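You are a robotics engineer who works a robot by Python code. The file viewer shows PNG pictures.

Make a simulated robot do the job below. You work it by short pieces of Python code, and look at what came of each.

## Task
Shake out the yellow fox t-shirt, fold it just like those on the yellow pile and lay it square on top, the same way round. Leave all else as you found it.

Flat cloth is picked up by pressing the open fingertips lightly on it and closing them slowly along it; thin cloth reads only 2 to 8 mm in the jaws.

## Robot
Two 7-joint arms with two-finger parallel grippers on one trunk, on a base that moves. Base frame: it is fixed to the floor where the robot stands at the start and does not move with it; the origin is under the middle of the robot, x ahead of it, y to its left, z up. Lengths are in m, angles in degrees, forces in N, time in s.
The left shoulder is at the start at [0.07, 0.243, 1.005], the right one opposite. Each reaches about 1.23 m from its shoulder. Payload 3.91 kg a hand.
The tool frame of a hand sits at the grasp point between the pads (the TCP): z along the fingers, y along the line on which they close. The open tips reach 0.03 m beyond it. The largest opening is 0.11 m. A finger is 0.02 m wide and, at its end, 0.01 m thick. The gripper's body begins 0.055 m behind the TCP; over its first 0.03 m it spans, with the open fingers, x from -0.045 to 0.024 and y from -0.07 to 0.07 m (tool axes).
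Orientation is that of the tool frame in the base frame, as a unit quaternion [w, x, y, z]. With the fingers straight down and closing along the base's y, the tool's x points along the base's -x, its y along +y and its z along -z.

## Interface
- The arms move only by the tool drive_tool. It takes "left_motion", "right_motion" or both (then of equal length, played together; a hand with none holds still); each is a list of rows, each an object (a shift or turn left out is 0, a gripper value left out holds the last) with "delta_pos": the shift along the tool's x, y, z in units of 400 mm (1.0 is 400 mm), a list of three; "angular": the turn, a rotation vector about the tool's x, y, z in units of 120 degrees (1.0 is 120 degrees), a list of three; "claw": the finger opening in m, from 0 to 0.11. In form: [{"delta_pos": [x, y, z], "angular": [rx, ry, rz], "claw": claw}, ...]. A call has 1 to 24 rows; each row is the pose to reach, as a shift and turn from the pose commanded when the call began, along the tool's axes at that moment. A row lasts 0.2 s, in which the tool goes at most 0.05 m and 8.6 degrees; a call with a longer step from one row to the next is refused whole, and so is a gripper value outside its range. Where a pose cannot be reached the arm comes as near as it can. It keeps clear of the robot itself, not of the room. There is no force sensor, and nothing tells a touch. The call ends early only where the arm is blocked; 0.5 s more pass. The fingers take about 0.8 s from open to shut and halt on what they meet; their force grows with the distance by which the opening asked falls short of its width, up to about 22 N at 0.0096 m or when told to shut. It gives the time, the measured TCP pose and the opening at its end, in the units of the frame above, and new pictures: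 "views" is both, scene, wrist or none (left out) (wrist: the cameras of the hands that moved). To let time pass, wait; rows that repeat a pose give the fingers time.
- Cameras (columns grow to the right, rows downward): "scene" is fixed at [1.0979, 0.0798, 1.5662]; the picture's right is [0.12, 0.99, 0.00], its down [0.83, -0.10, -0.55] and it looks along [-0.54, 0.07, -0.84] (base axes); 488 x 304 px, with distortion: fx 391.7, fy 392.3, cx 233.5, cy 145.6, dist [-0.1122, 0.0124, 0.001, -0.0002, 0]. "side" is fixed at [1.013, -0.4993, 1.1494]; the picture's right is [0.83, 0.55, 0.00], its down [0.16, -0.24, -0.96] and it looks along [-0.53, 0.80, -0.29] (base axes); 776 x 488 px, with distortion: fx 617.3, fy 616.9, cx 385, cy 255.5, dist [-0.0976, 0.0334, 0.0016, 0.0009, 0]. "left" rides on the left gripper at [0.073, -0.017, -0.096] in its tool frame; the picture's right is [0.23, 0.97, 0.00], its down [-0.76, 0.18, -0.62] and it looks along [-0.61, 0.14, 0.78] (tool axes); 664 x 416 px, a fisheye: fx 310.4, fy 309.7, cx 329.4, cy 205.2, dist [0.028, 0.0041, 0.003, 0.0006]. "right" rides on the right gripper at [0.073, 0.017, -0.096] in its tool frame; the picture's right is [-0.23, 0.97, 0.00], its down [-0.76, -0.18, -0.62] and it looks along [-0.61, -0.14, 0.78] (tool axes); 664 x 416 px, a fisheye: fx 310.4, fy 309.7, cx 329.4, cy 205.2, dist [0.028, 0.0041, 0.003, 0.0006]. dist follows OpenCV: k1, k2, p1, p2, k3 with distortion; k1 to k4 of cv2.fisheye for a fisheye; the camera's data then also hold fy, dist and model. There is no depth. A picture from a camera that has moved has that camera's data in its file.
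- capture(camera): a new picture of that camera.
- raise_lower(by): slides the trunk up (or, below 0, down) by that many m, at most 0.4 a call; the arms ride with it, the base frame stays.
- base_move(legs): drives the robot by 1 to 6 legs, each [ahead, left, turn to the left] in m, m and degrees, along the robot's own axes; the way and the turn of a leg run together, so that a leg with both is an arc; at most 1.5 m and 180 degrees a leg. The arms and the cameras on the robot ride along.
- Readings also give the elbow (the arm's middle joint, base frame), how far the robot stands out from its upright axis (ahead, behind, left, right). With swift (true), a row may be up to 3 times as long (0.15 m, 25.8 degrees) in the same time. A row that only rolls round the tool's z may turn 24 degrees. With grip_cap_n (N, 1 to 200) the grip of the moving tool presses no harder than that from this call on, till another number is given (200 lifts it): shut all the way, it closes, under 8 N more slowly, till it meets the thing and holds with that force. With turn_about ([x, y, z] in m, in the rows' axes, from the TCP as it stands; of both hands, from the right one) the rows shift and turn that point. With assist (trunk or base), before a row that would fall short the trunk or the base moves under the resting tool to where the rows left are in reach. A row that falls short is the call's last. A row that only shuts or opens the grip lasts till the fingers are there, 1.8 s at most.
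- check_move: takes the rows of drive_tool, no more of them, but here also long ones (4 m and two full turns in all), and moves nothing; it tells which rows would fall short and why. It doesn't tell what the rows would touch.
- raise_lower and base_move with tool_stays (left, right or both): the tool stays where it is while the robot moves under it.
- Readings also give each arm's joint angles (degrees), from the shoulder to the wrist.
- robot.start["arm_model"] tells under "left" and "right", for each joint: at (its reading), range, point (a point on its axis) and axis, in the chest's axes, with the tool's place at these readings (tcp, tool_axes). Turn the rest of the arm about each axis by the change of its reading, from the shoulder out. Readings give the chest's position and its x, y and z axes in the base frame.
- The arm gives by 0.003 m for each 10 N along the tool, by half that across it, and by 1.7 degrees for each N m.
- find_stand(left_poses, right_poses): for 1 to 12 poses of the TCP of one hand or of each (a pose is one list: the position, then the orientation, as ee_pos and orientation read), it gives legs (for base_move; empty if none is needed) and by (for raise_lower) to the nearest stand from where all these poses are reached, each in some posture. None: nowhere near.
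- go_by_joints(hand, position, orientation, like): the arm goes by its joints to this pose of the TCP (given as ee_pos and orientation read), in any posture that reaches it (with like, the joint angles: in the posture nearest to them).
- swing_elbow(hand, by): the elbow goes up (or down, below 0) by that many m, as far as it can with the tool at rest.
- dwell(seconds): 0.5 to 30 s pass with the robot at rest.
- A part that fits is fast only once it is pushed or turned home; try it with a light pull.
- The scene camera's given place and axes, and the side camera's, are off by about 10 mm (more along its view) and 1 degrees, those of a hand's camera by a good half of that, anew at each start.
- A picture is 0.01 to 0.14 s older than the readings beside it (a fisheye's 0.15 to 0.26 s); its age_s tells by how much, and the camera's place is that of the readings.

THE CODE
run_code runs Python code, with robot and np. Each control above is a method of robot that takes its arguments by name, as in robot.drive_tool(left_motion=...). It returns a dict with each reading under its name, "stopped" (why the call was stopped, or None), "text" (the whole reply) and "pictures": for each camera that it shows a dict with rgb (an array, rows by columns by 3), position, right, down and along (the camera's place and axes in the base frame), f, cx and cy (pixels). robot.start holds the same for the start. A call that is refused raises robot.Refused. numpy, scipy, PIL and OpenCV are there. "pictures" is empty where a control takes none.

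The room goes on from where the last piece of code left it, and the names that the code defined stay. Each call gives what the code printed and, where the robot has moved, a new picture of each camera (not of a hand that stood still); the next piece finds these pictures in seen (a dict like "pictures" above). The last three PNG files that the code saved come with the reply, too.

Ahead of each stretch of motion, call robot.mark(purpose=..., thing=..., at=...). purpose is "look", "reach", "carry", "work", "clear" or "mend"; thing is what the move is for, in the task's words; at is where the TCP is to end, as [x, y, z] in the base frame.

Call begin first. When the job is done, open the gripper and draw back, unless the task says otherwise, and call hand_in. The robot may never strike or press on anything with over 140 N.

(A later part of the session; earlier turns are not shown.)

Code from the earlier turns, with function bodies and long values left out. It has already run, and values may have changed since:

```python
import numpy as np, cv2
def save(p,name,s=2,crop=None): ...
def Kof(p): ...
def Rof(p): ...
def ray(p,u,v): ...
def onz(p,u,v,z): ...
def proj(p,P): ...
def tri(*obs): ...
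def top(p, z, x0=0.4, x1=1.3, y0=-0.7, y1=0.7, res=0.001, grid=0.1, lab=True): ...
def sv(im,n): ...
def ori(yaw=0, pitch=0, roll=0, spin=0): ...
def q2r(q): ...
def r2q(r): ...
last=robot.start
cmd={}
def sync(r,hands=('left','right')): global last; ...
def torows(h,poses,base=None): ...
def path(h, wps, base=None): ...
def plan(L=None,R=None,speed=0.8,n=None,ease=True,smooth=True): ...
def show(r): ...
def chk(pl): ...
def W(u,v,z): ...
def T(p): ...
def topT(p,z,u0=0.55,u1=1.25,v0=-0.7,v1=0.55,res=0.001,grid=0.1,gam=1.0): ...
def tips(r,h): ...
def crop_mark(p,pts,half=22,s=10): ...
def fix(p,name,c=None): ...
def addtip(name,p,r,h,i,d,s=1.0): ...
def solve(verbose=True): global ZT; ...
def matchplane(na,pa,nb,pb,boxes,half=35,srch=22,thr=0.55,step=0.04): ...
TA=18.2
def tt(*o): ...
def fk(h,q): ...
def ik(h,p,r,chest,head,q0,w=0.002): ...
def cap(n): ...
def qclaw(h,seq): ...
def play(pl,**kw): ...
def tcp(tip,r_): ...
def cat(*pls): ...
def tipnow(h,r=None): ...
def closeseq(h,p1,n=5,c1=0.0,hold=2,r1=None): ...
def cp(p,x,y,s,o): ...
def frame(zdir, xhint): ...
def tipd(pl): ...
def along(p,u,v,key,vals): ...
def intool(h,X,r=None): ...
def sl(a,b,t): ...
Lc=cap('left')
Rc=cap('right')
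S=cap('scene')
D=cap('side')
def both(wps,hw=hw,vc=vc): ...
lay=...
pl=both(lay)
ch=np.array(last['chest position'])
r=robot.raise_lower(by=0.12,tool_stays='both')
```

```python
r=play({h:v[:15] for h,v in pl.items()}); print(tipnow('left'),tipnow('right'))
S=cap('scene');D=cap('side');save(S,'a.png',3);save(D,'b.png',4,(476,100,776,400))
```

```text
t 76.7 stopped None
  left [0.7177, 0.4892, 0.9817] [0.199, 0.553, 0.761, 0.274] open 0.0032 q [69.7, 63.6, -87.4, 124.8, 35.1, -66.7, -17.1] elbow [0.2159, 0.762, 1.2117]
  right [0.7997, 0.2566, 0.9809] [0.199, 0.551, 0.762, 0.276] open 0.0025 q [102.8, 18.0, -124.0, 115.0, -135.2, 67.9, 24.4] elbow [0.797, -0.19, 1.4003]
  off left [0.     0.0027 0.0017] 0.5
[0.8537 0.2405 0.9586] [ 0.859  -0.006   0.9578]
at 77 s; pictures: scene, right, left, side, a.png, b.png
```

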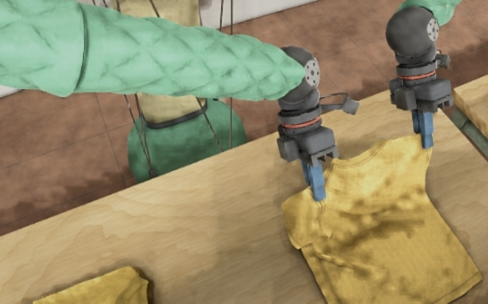

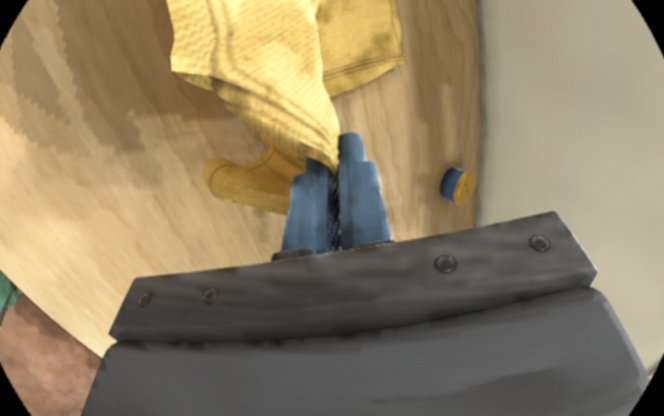

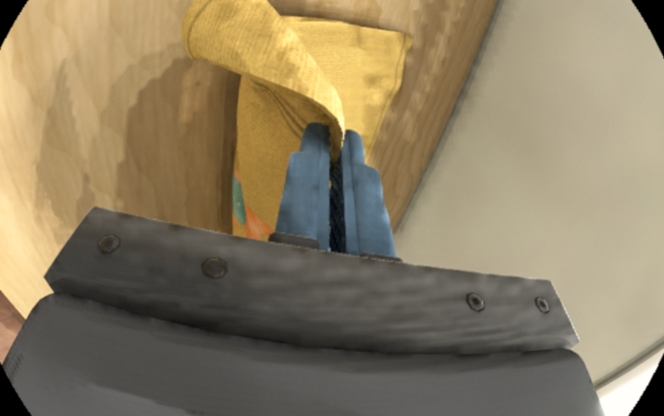

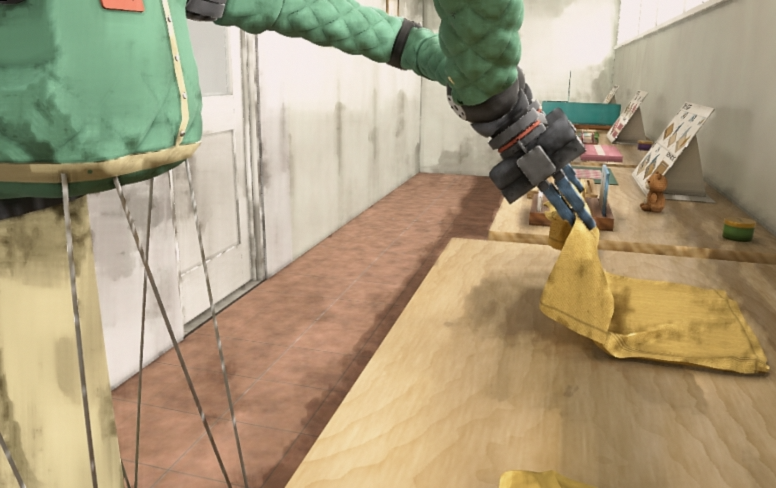

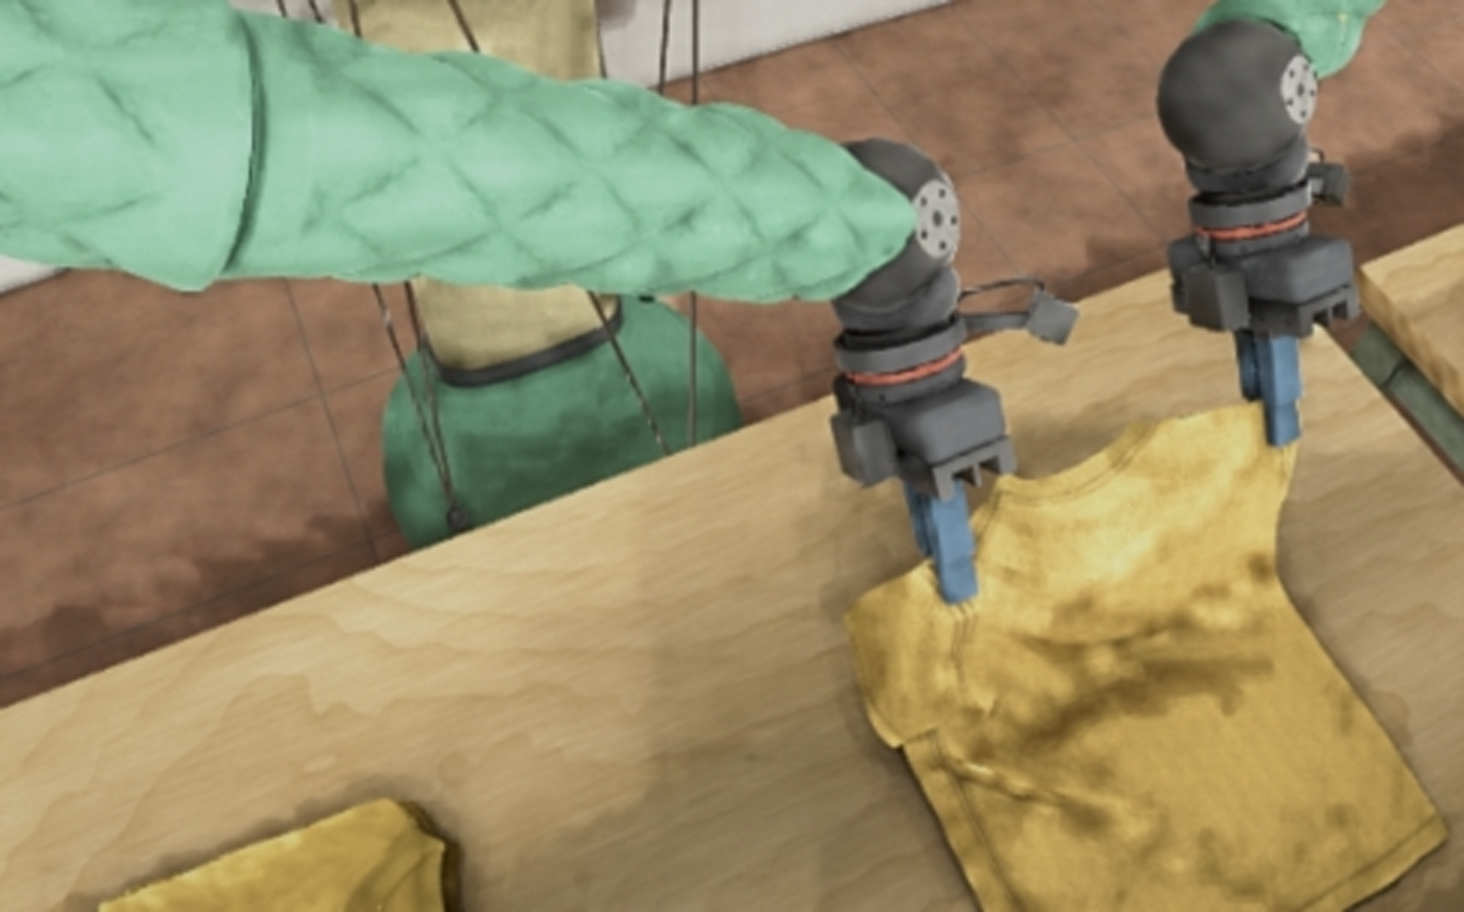

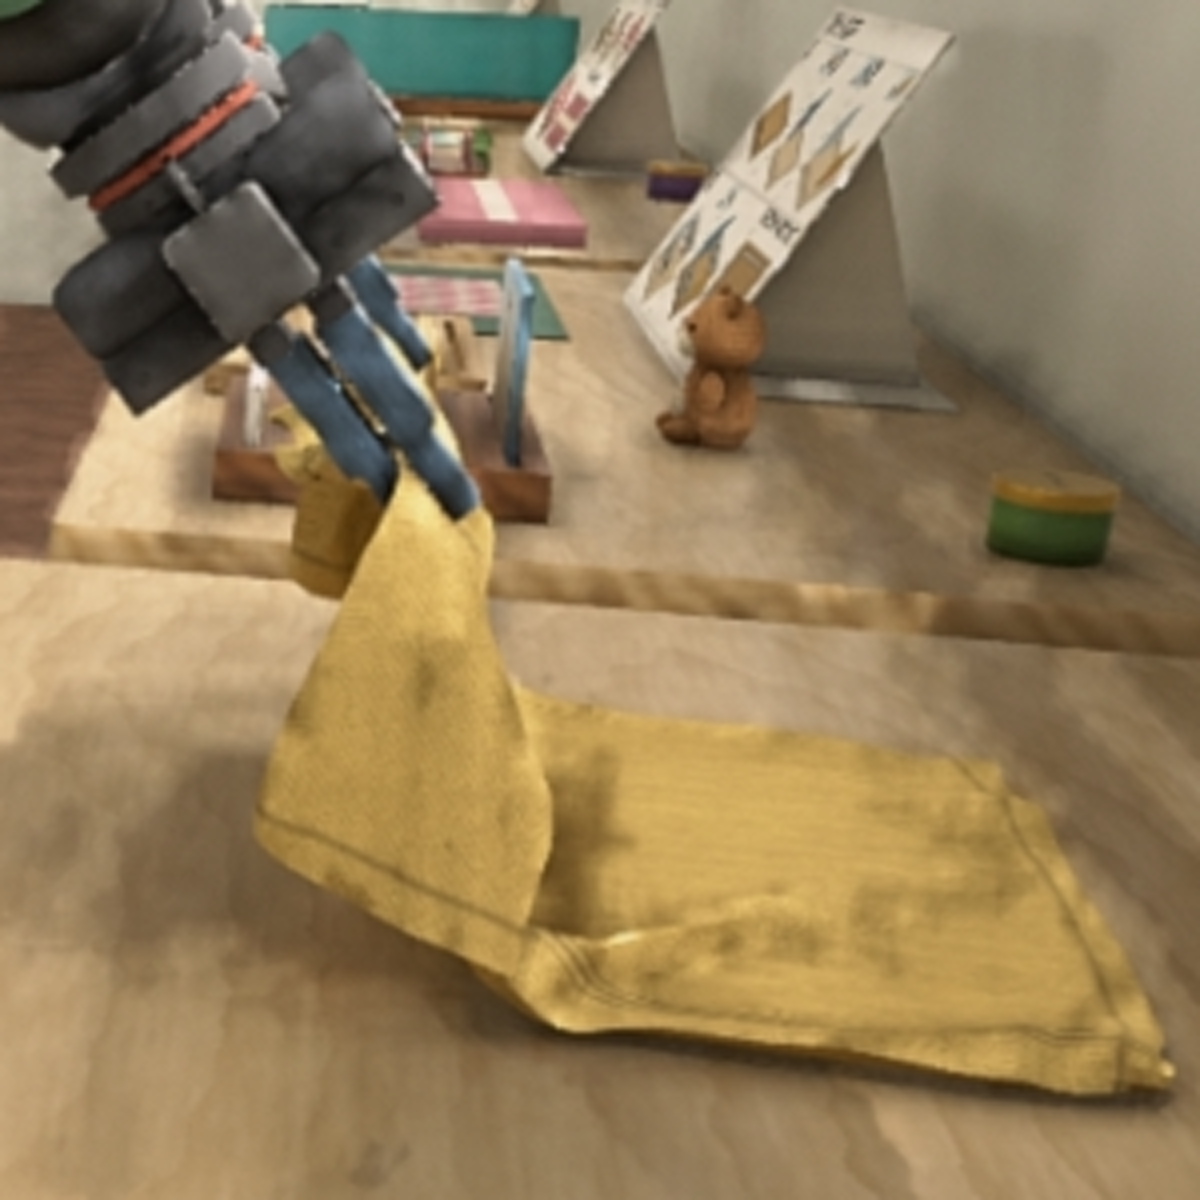

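```python
def both2(wps,hw=hw,vc=vc):
    L=[];R=[]
    for u,z,pt,sp in wps:
        gl=ori(TA,pt,spin=-90-sp);gr=ori(TA,pt,spin=-90+sp*0.8); L.append((tcp(W(u,vc+hw,z),gl),gl,0.0)); R.append((tcp(W(u+0.008,vc-hw,z),gr),gr,0.0))
    return {'left':L,'right':R}
pl=both2([(0.842,0.954,41,8),(0.822,0.945,42,16),(0.797,0.93,43,24),(0.772,0.912,44,30),(0.747,0.894,45,30),(0.722,0.876,46,30),(0.697,0.86,47,28),(0.674,0.846,48,24),(0.654,0.835,49,18),(0.638,0.826,50,12),(0.628,0.821,50,6)])
c=chk(pl)
if 'every row' in c['text']:
    r=play(pl); print(tipnow('left'),tipnow('right'))
    S=cap('scene');D=cap('side');save(S,'a.png',3);save(D,'b.png',4,(376,150,776,420))
```

```text
11 rows: every row is in reach
t 80.7 stopped None
  left [0.4977, 0.4179, 0.8423] [0.23, 0.569, 0.705, 0.355] open 0.0032 q [47.3, 70.5, -99.6, 139.4, -12.9, -70.1, 1.9] elbow [0.1065, 0.7602, 1.1522]
  right [0.5825, 0.1826, 0.8418] [0.261, 0.501, 0.756, 0.33] open 0.0025 q [85.6, 8.0, -134.2, 128.5, -160.4, 96.9, 44.9] elbow [0.7874, -0.1007, 1.2368]
  off left [-0.0027  0.0028  0.002 ] 0.1
  off right [-0.0023 -0.0013  0.0015] 0.2
[0.6263 0.2415 0.823 ] [ 0.6333 -0.0085  0.8224]
at 81 s; pictures: scene, right, left, side, a.png, b.png
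```

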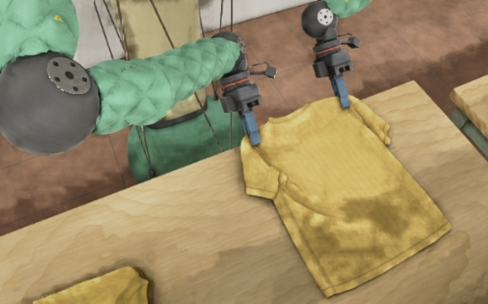

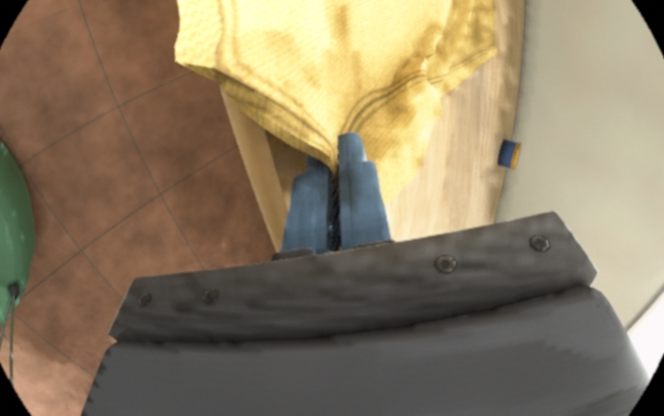

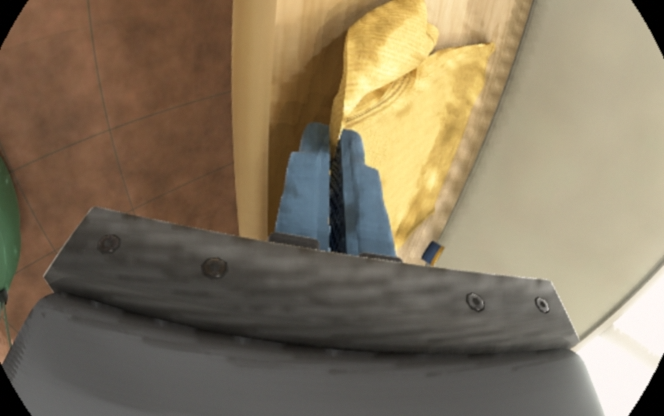

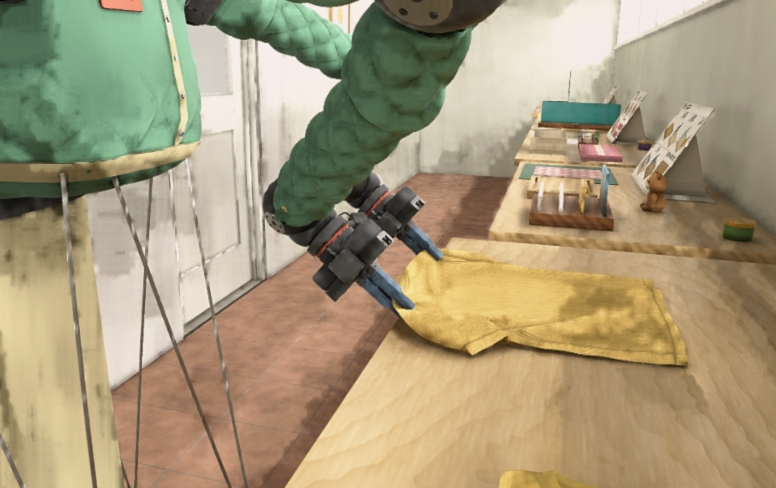

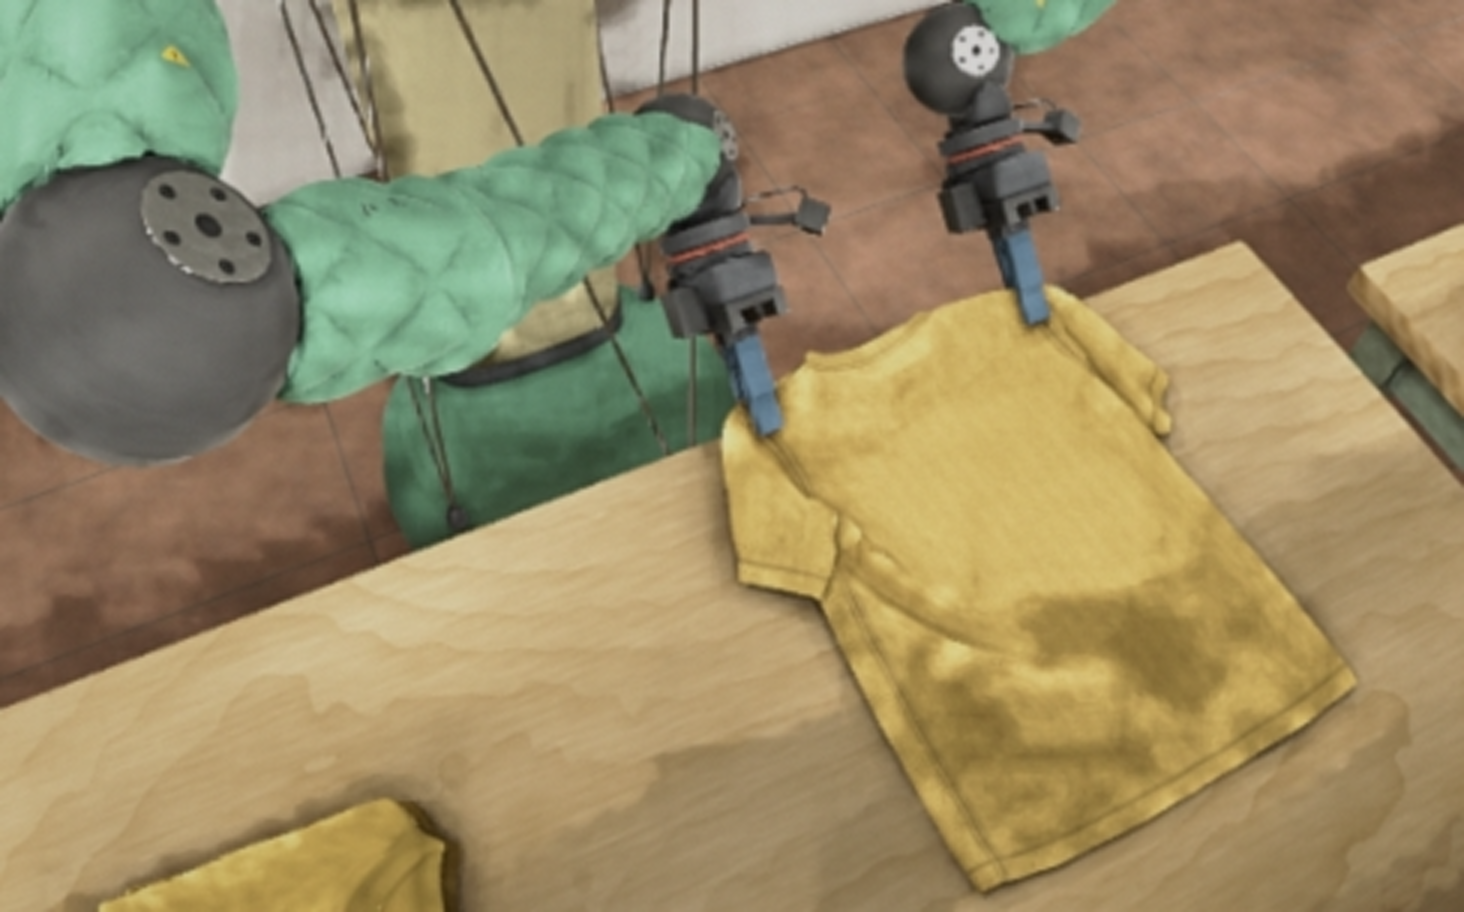

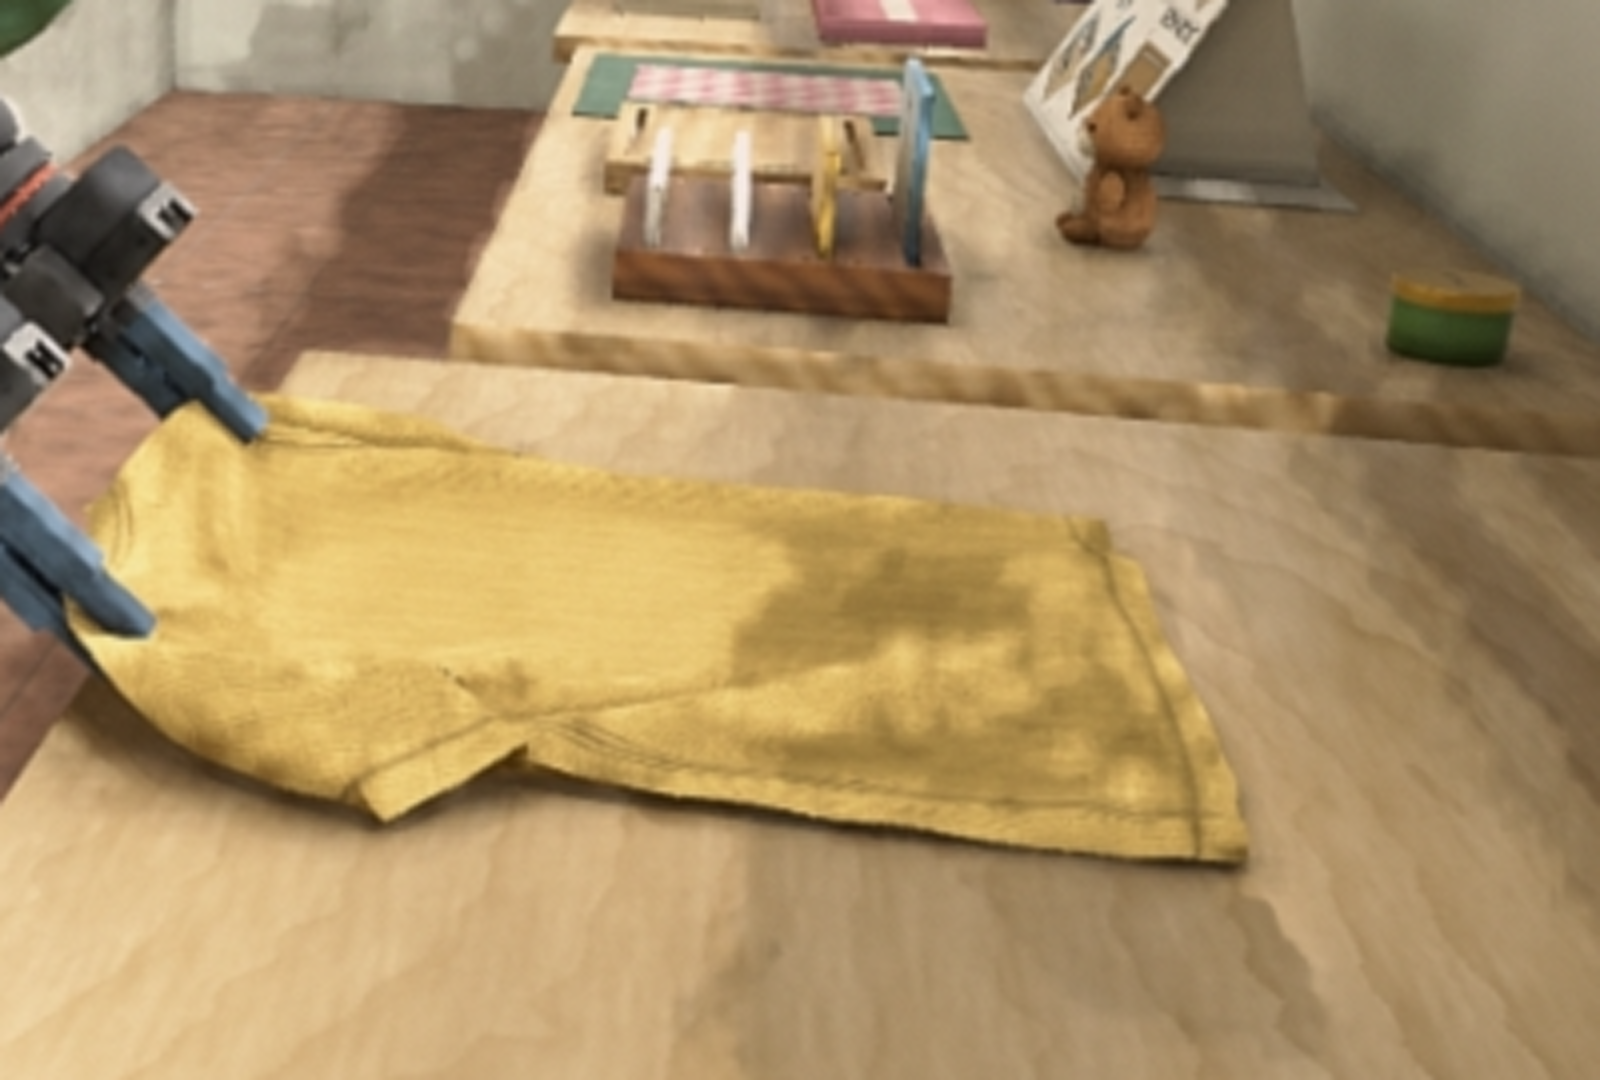

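```python
S=cap('scene');D=cap('side');Lc=cap('left');Rc=cap('right')
sv(topT(S,0.805,0.52,1.08,-0.18,0.42,0.0005,0.05),'a.png'); save(Lc,'b.png',4,(230,0,530,270))
```

```text
at 81 s; pictures: a.png, b.png
```

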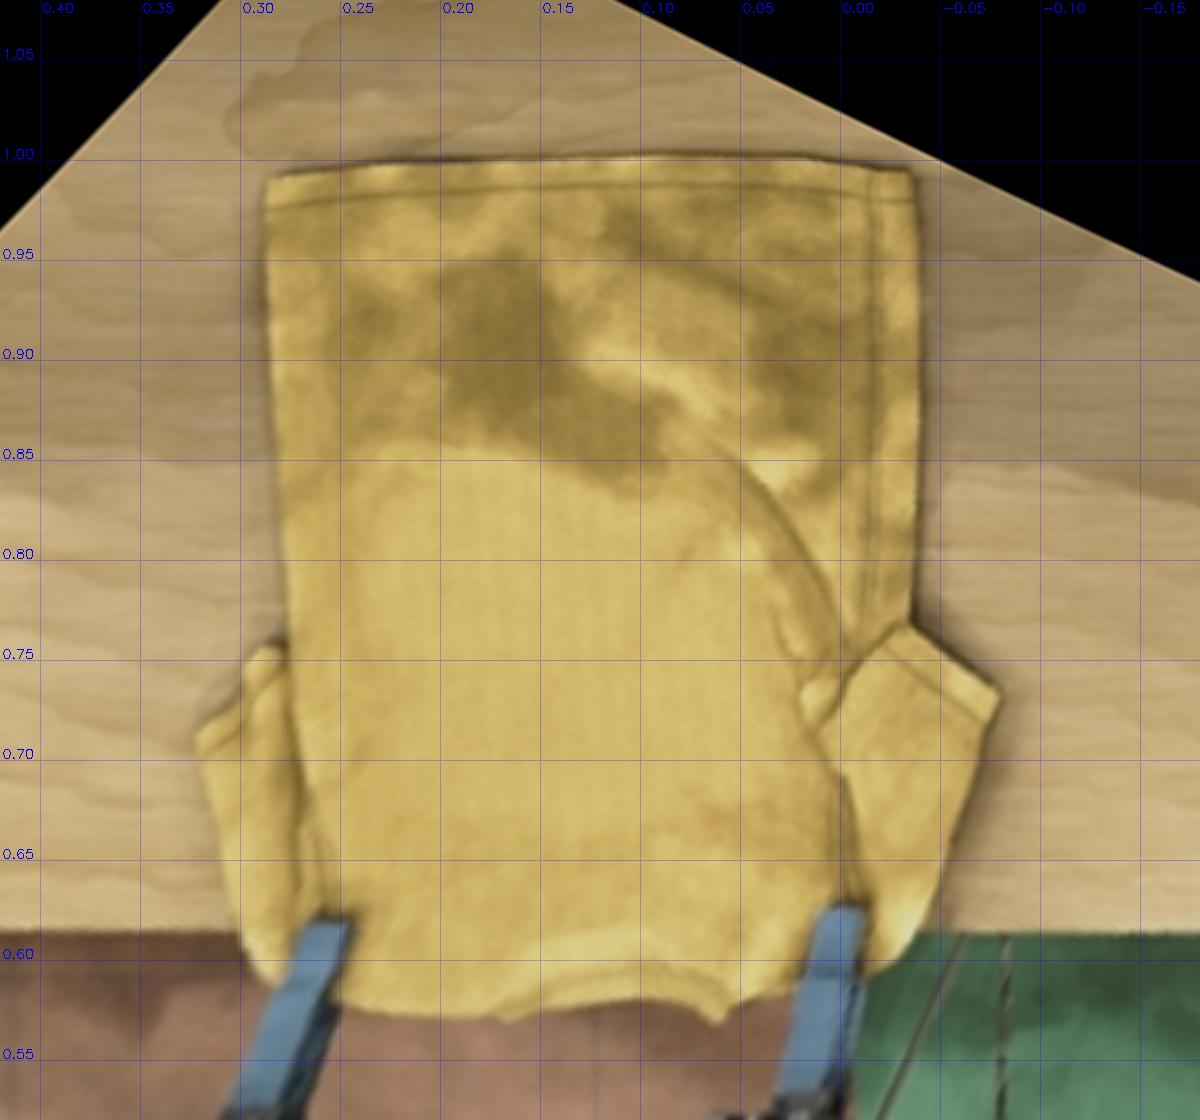

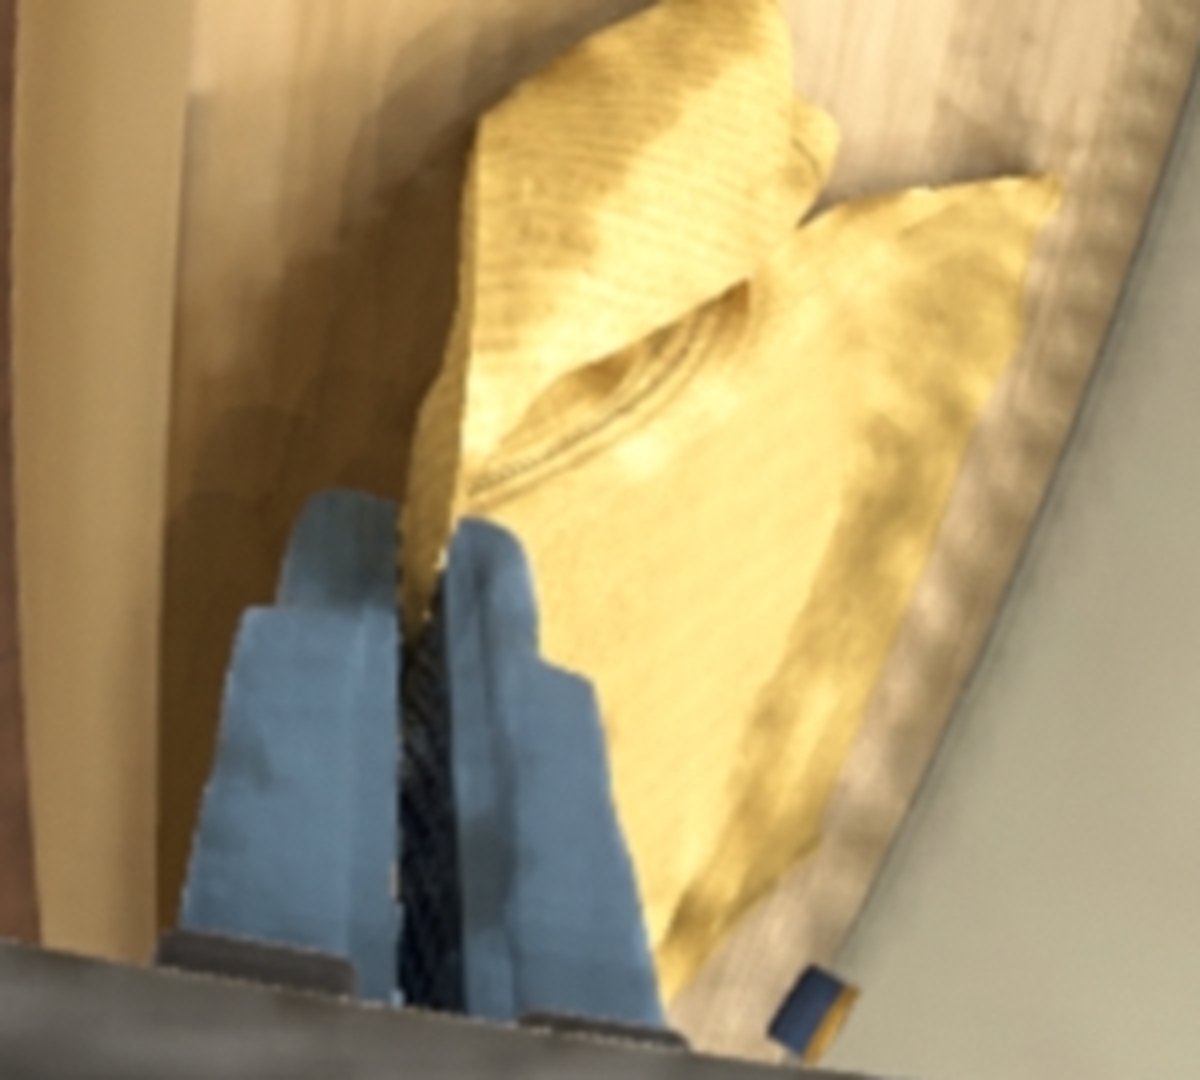

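```python
def rel(h,steps):
    p0=cmd[h]['p'];r0=cmd[h]['r']; return [(p0+r0.apply(d),r0,c) for d,c in steps]
print(T(cmd['left']['r'].apply([0,1,0])))
steps=[((0,0.006,-0.001),0.018),((0,0.011,-0.005),0.03),((0,0.012,-0.02),0.036),((0,0.016,-0.045),0.044),((0,0.035,-0.07),0.05),((0,0.07,-0.085),0.05)]
pl={h:rel(h,steps) for h in ('left','right')}
robot.mark(purpose='clear',thing='yellow fox t-shirt',at=pl['left'][-1][0].tolist())
c=chk(pl)
if 'every row' in c['text']:
    r=play(pl); print(tipnow('left'),tipnow('right'))
    S=cap('scene');D=cap('side');sv(topT(S,0.805,0.52,1.08,-0.18,0.42,0.0005,0.05),'a.png');save(D,'b.png',4,(356,150,756,420))
```

```text
[ 0.63926635 -0.10452846  0.76184797]
6 rows: left hand would fall short: row 4, 5, 6 (row 4: joint 4 at its end (1 is at the shoulder); short by 0.004 m and 0.0 degrees; the last pose is in reach with the trunk moved by 0.1 m; with assist the robot looks for a place from which the rows are in reach)
at 81 s; pictures: scene, side
```

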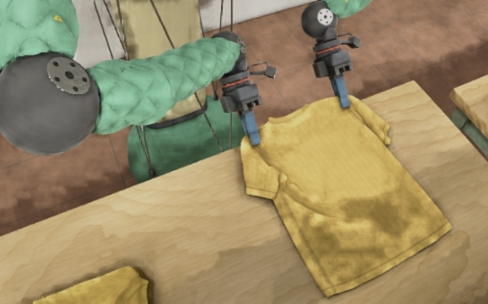

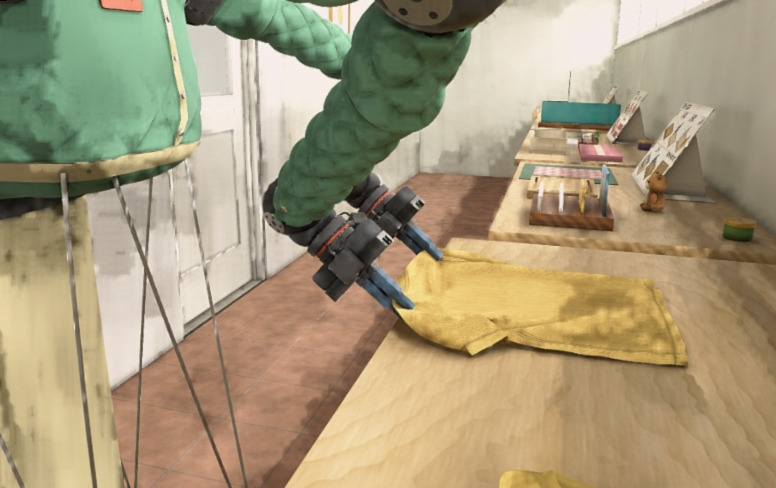

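```python
def tipc(h): return T(cmd[h]['p']+cmd[h]['r'].apply([0,0,0.03]))
pl={}
for h,sg in (('left',-1),('right',0.8)):
    t0=tipc(h); pl[h]=[]
    for du,dz,pt,c_ in ((0.004,0.004,50,0.018),(0.003,0.010,48,0.03),(-0.011,0.022,44,0.036),(-0.029,0.042,37,0.044),(-0.038,0.072,29,0.05),(-0.03,0.11,21,0.05)):
        gg=ori(TA,pt,spin=-90+sg*6); pl[h].append((tcp(W(*(t0+[du,0,dz])),gg),gg,c_))
robot.mark(purpose='clear',thing='yellow fox t-shirt',at=pl['left'][-1][0].tolist())
c=chk(pl)
if 'every row' in c['text']:
    r=play(pl); print(tipnow('left'),tipnow('right'))
    S=cap('scene');D=cap('side');sv(topT(S,0.805,0.52,1.08,-0.18,0.42,0.0005,0.05),'a.png');save(D,'b.png',4,(356,150,756,420))
```

```text
6 rows: left hand would fall short: row 4, 5, 6 (row 4: joint 4 at its end (1 is at the shoulder); short by 0.009 m and 2.0 degrees; the last pose is in reach with the trunk moved by 0.05 m; with assist the robot looks for a place from which the rows are in reach)
at 81 s; pictures: scene, side
```

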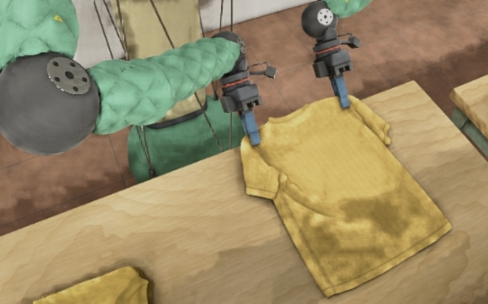

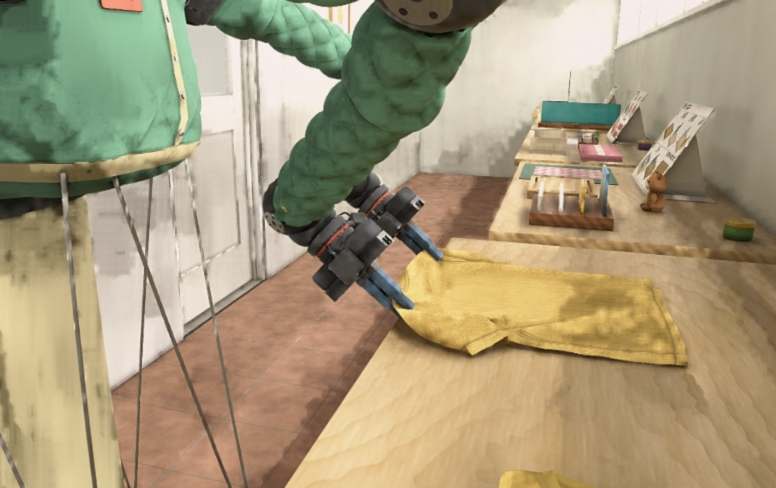

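```python
pl={}
for h in ('left','right'):
    t0=tipc(h); gg=cmd[h]['r']
    pl[h]=[(tcp(W(*(t0+[du,0,dz])),gg),gg,c_) for du,dz,c_ in ((0.004,0.004,0.018),(0.007,0.011,0.034),(0.008,0.017,0.048))]
robot.mark(purpose='clear',thing='yellow fox t-shirt',at=(pl['left'][-1][0]-W(0.08,0,0)).tolist())
r=play(pl,quiet=True)
r=robot.base_move(legs=[[-0.08,0,0]]); sync(r); show(r); print(r['robot x, y, heading'],tipnow('left'),tipnow('right'))
S=cap('scene');D=cap('side');sv(topT(S,0.805,0.52,1.08,-0.18,0.42,0.0005,0.05),'a.png');save(D,'b.png',4,(336,150,736,420))
```

```text
t 84.1 stopped None
  left [0.431, 0.3949, 0.8591] [0.23, 0.569, 0.705, 0.354] open 0.0478 q [48.7, 71.0, -98.4, 140.1, -10.2, -69.9, 0.4] elbow [0.0297, 0.7373, 1.1597]
  right [0.5137, 0.1605, 0.8586] [0.261, 0.502, 0.755, 0.331] open 0.0484 q [87.1, 9.0, -133.1, 129.3, -159.5, 96.2, 44.0] elbow [0.7171, -0.1351, 1.251]
[0.0456, -0.0362, 18.1] [0.5557 0.2405 0.8398] [ 0.5611 -0.008   0.8393]
at 84 s; pictures: scene, right, left, side, a.png, b.png
```

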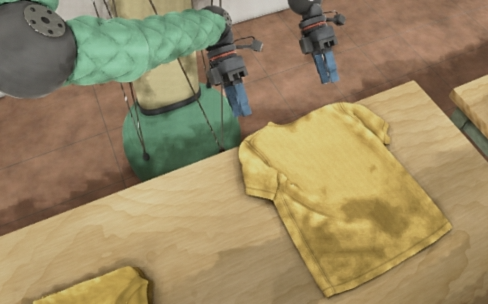

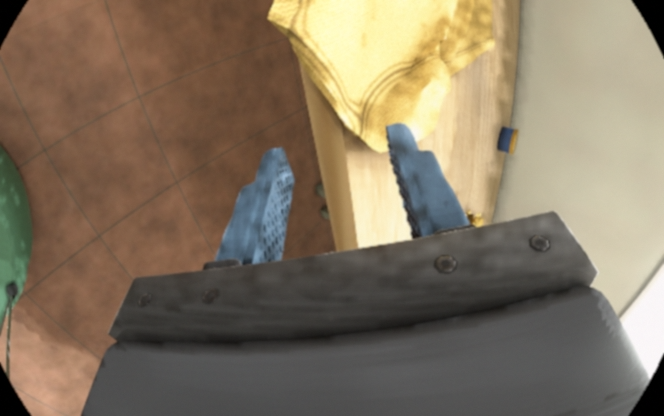

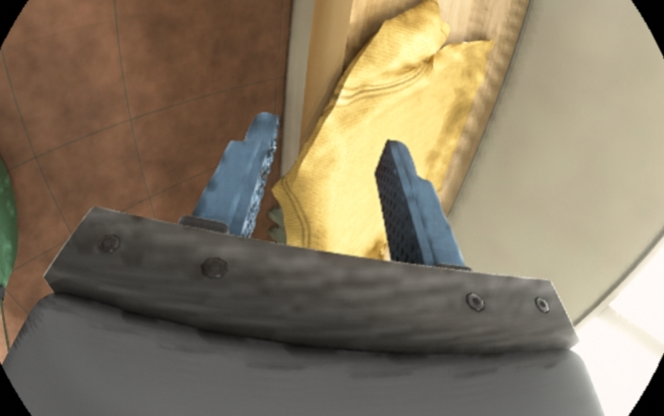

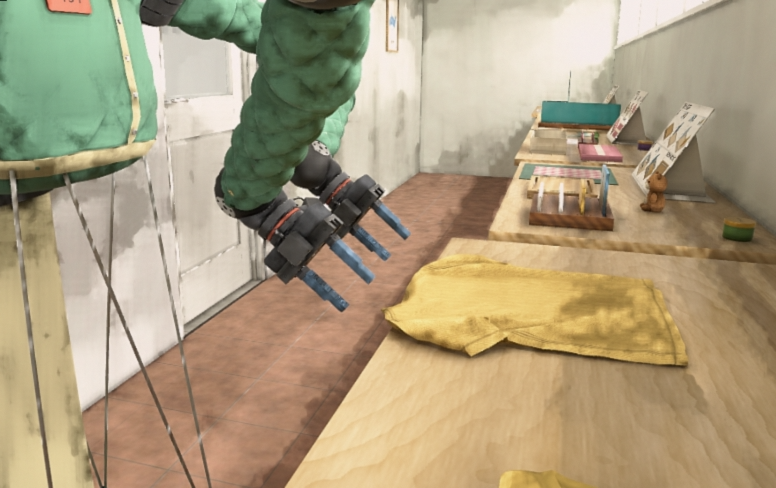

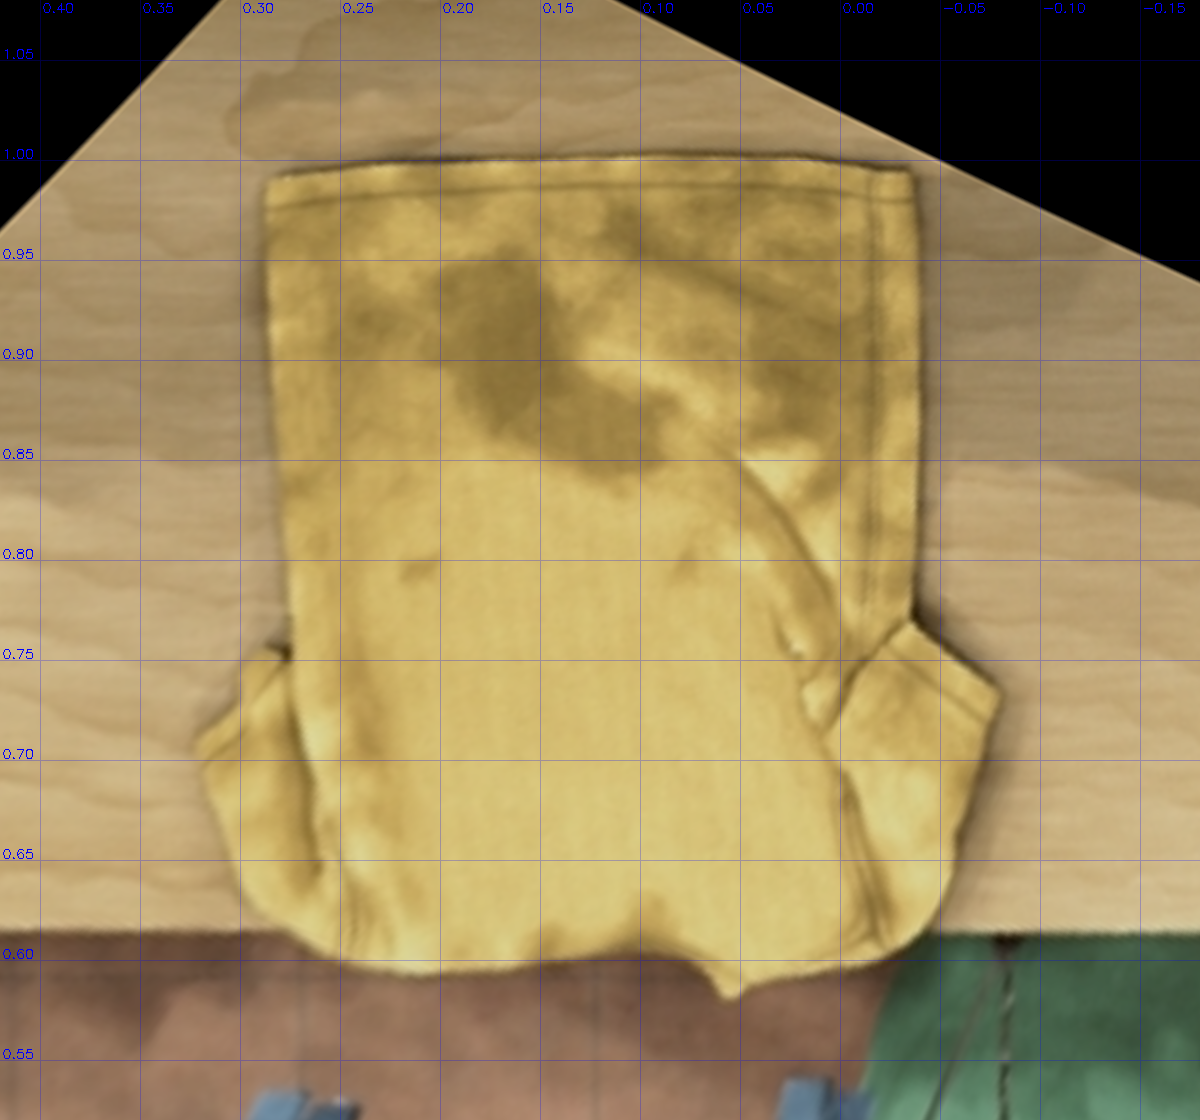

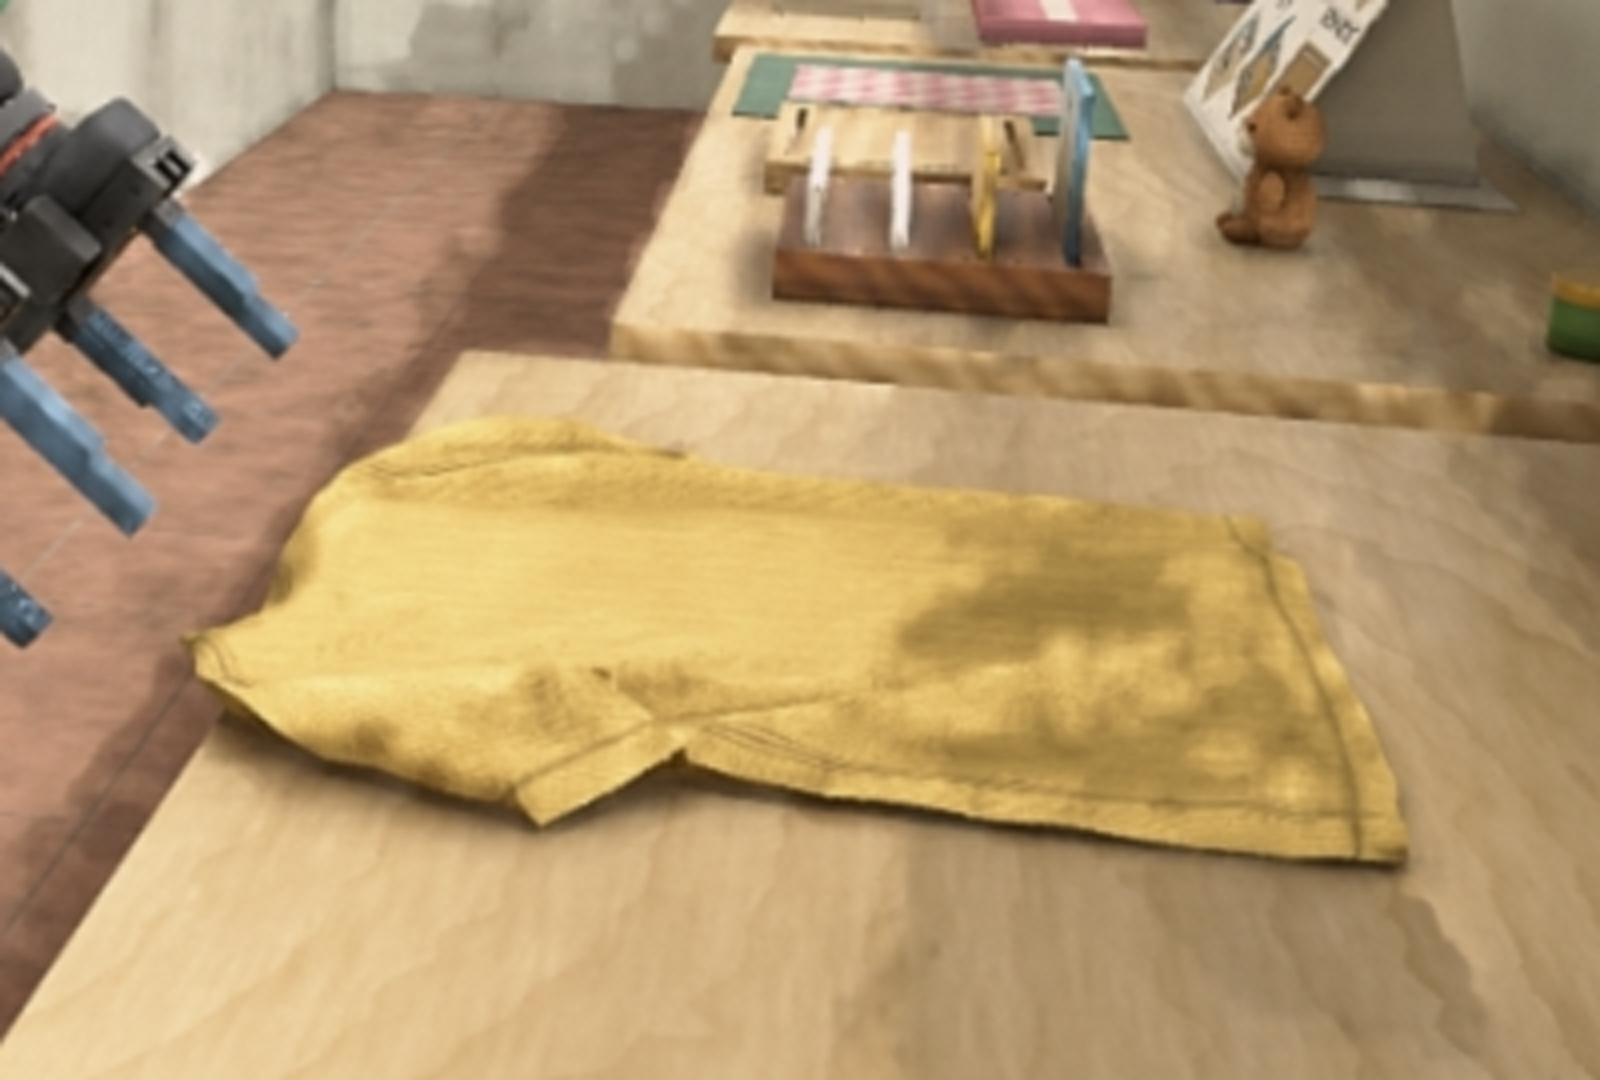

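```python
Lc=cap('left');Rc=cap('right')
save(Lc,'a.png',4,(230,0,530,270));save(Rc,'b.png',4,(230,0,530,270));save(S,'c.png',7,(225,90,405,215))
print('right neck tip',tt((S,269.5,122),(D,336+183/4,150+637/4),(Rc,268,20)))
print('cuff R top',tt((S,246.5,194),(D,336+540/4,150+826/4)))
print('hem R',tt((S,327,297),(D,336+1407/4,150+860/4)))
```

```text
right neck tip (array([0.576, 0.057, 0.794]), [0.0024, 0.0008, 0.002])
cuff R top (array([ 0.731, -0.078,  0.799]), [0.0008, 0.0008])
hem R (array([ 0.995, -0.034,  0.803]), [0.0006, 0.0006])
at 84 s; pictures: a.png, b.png, c.png
```

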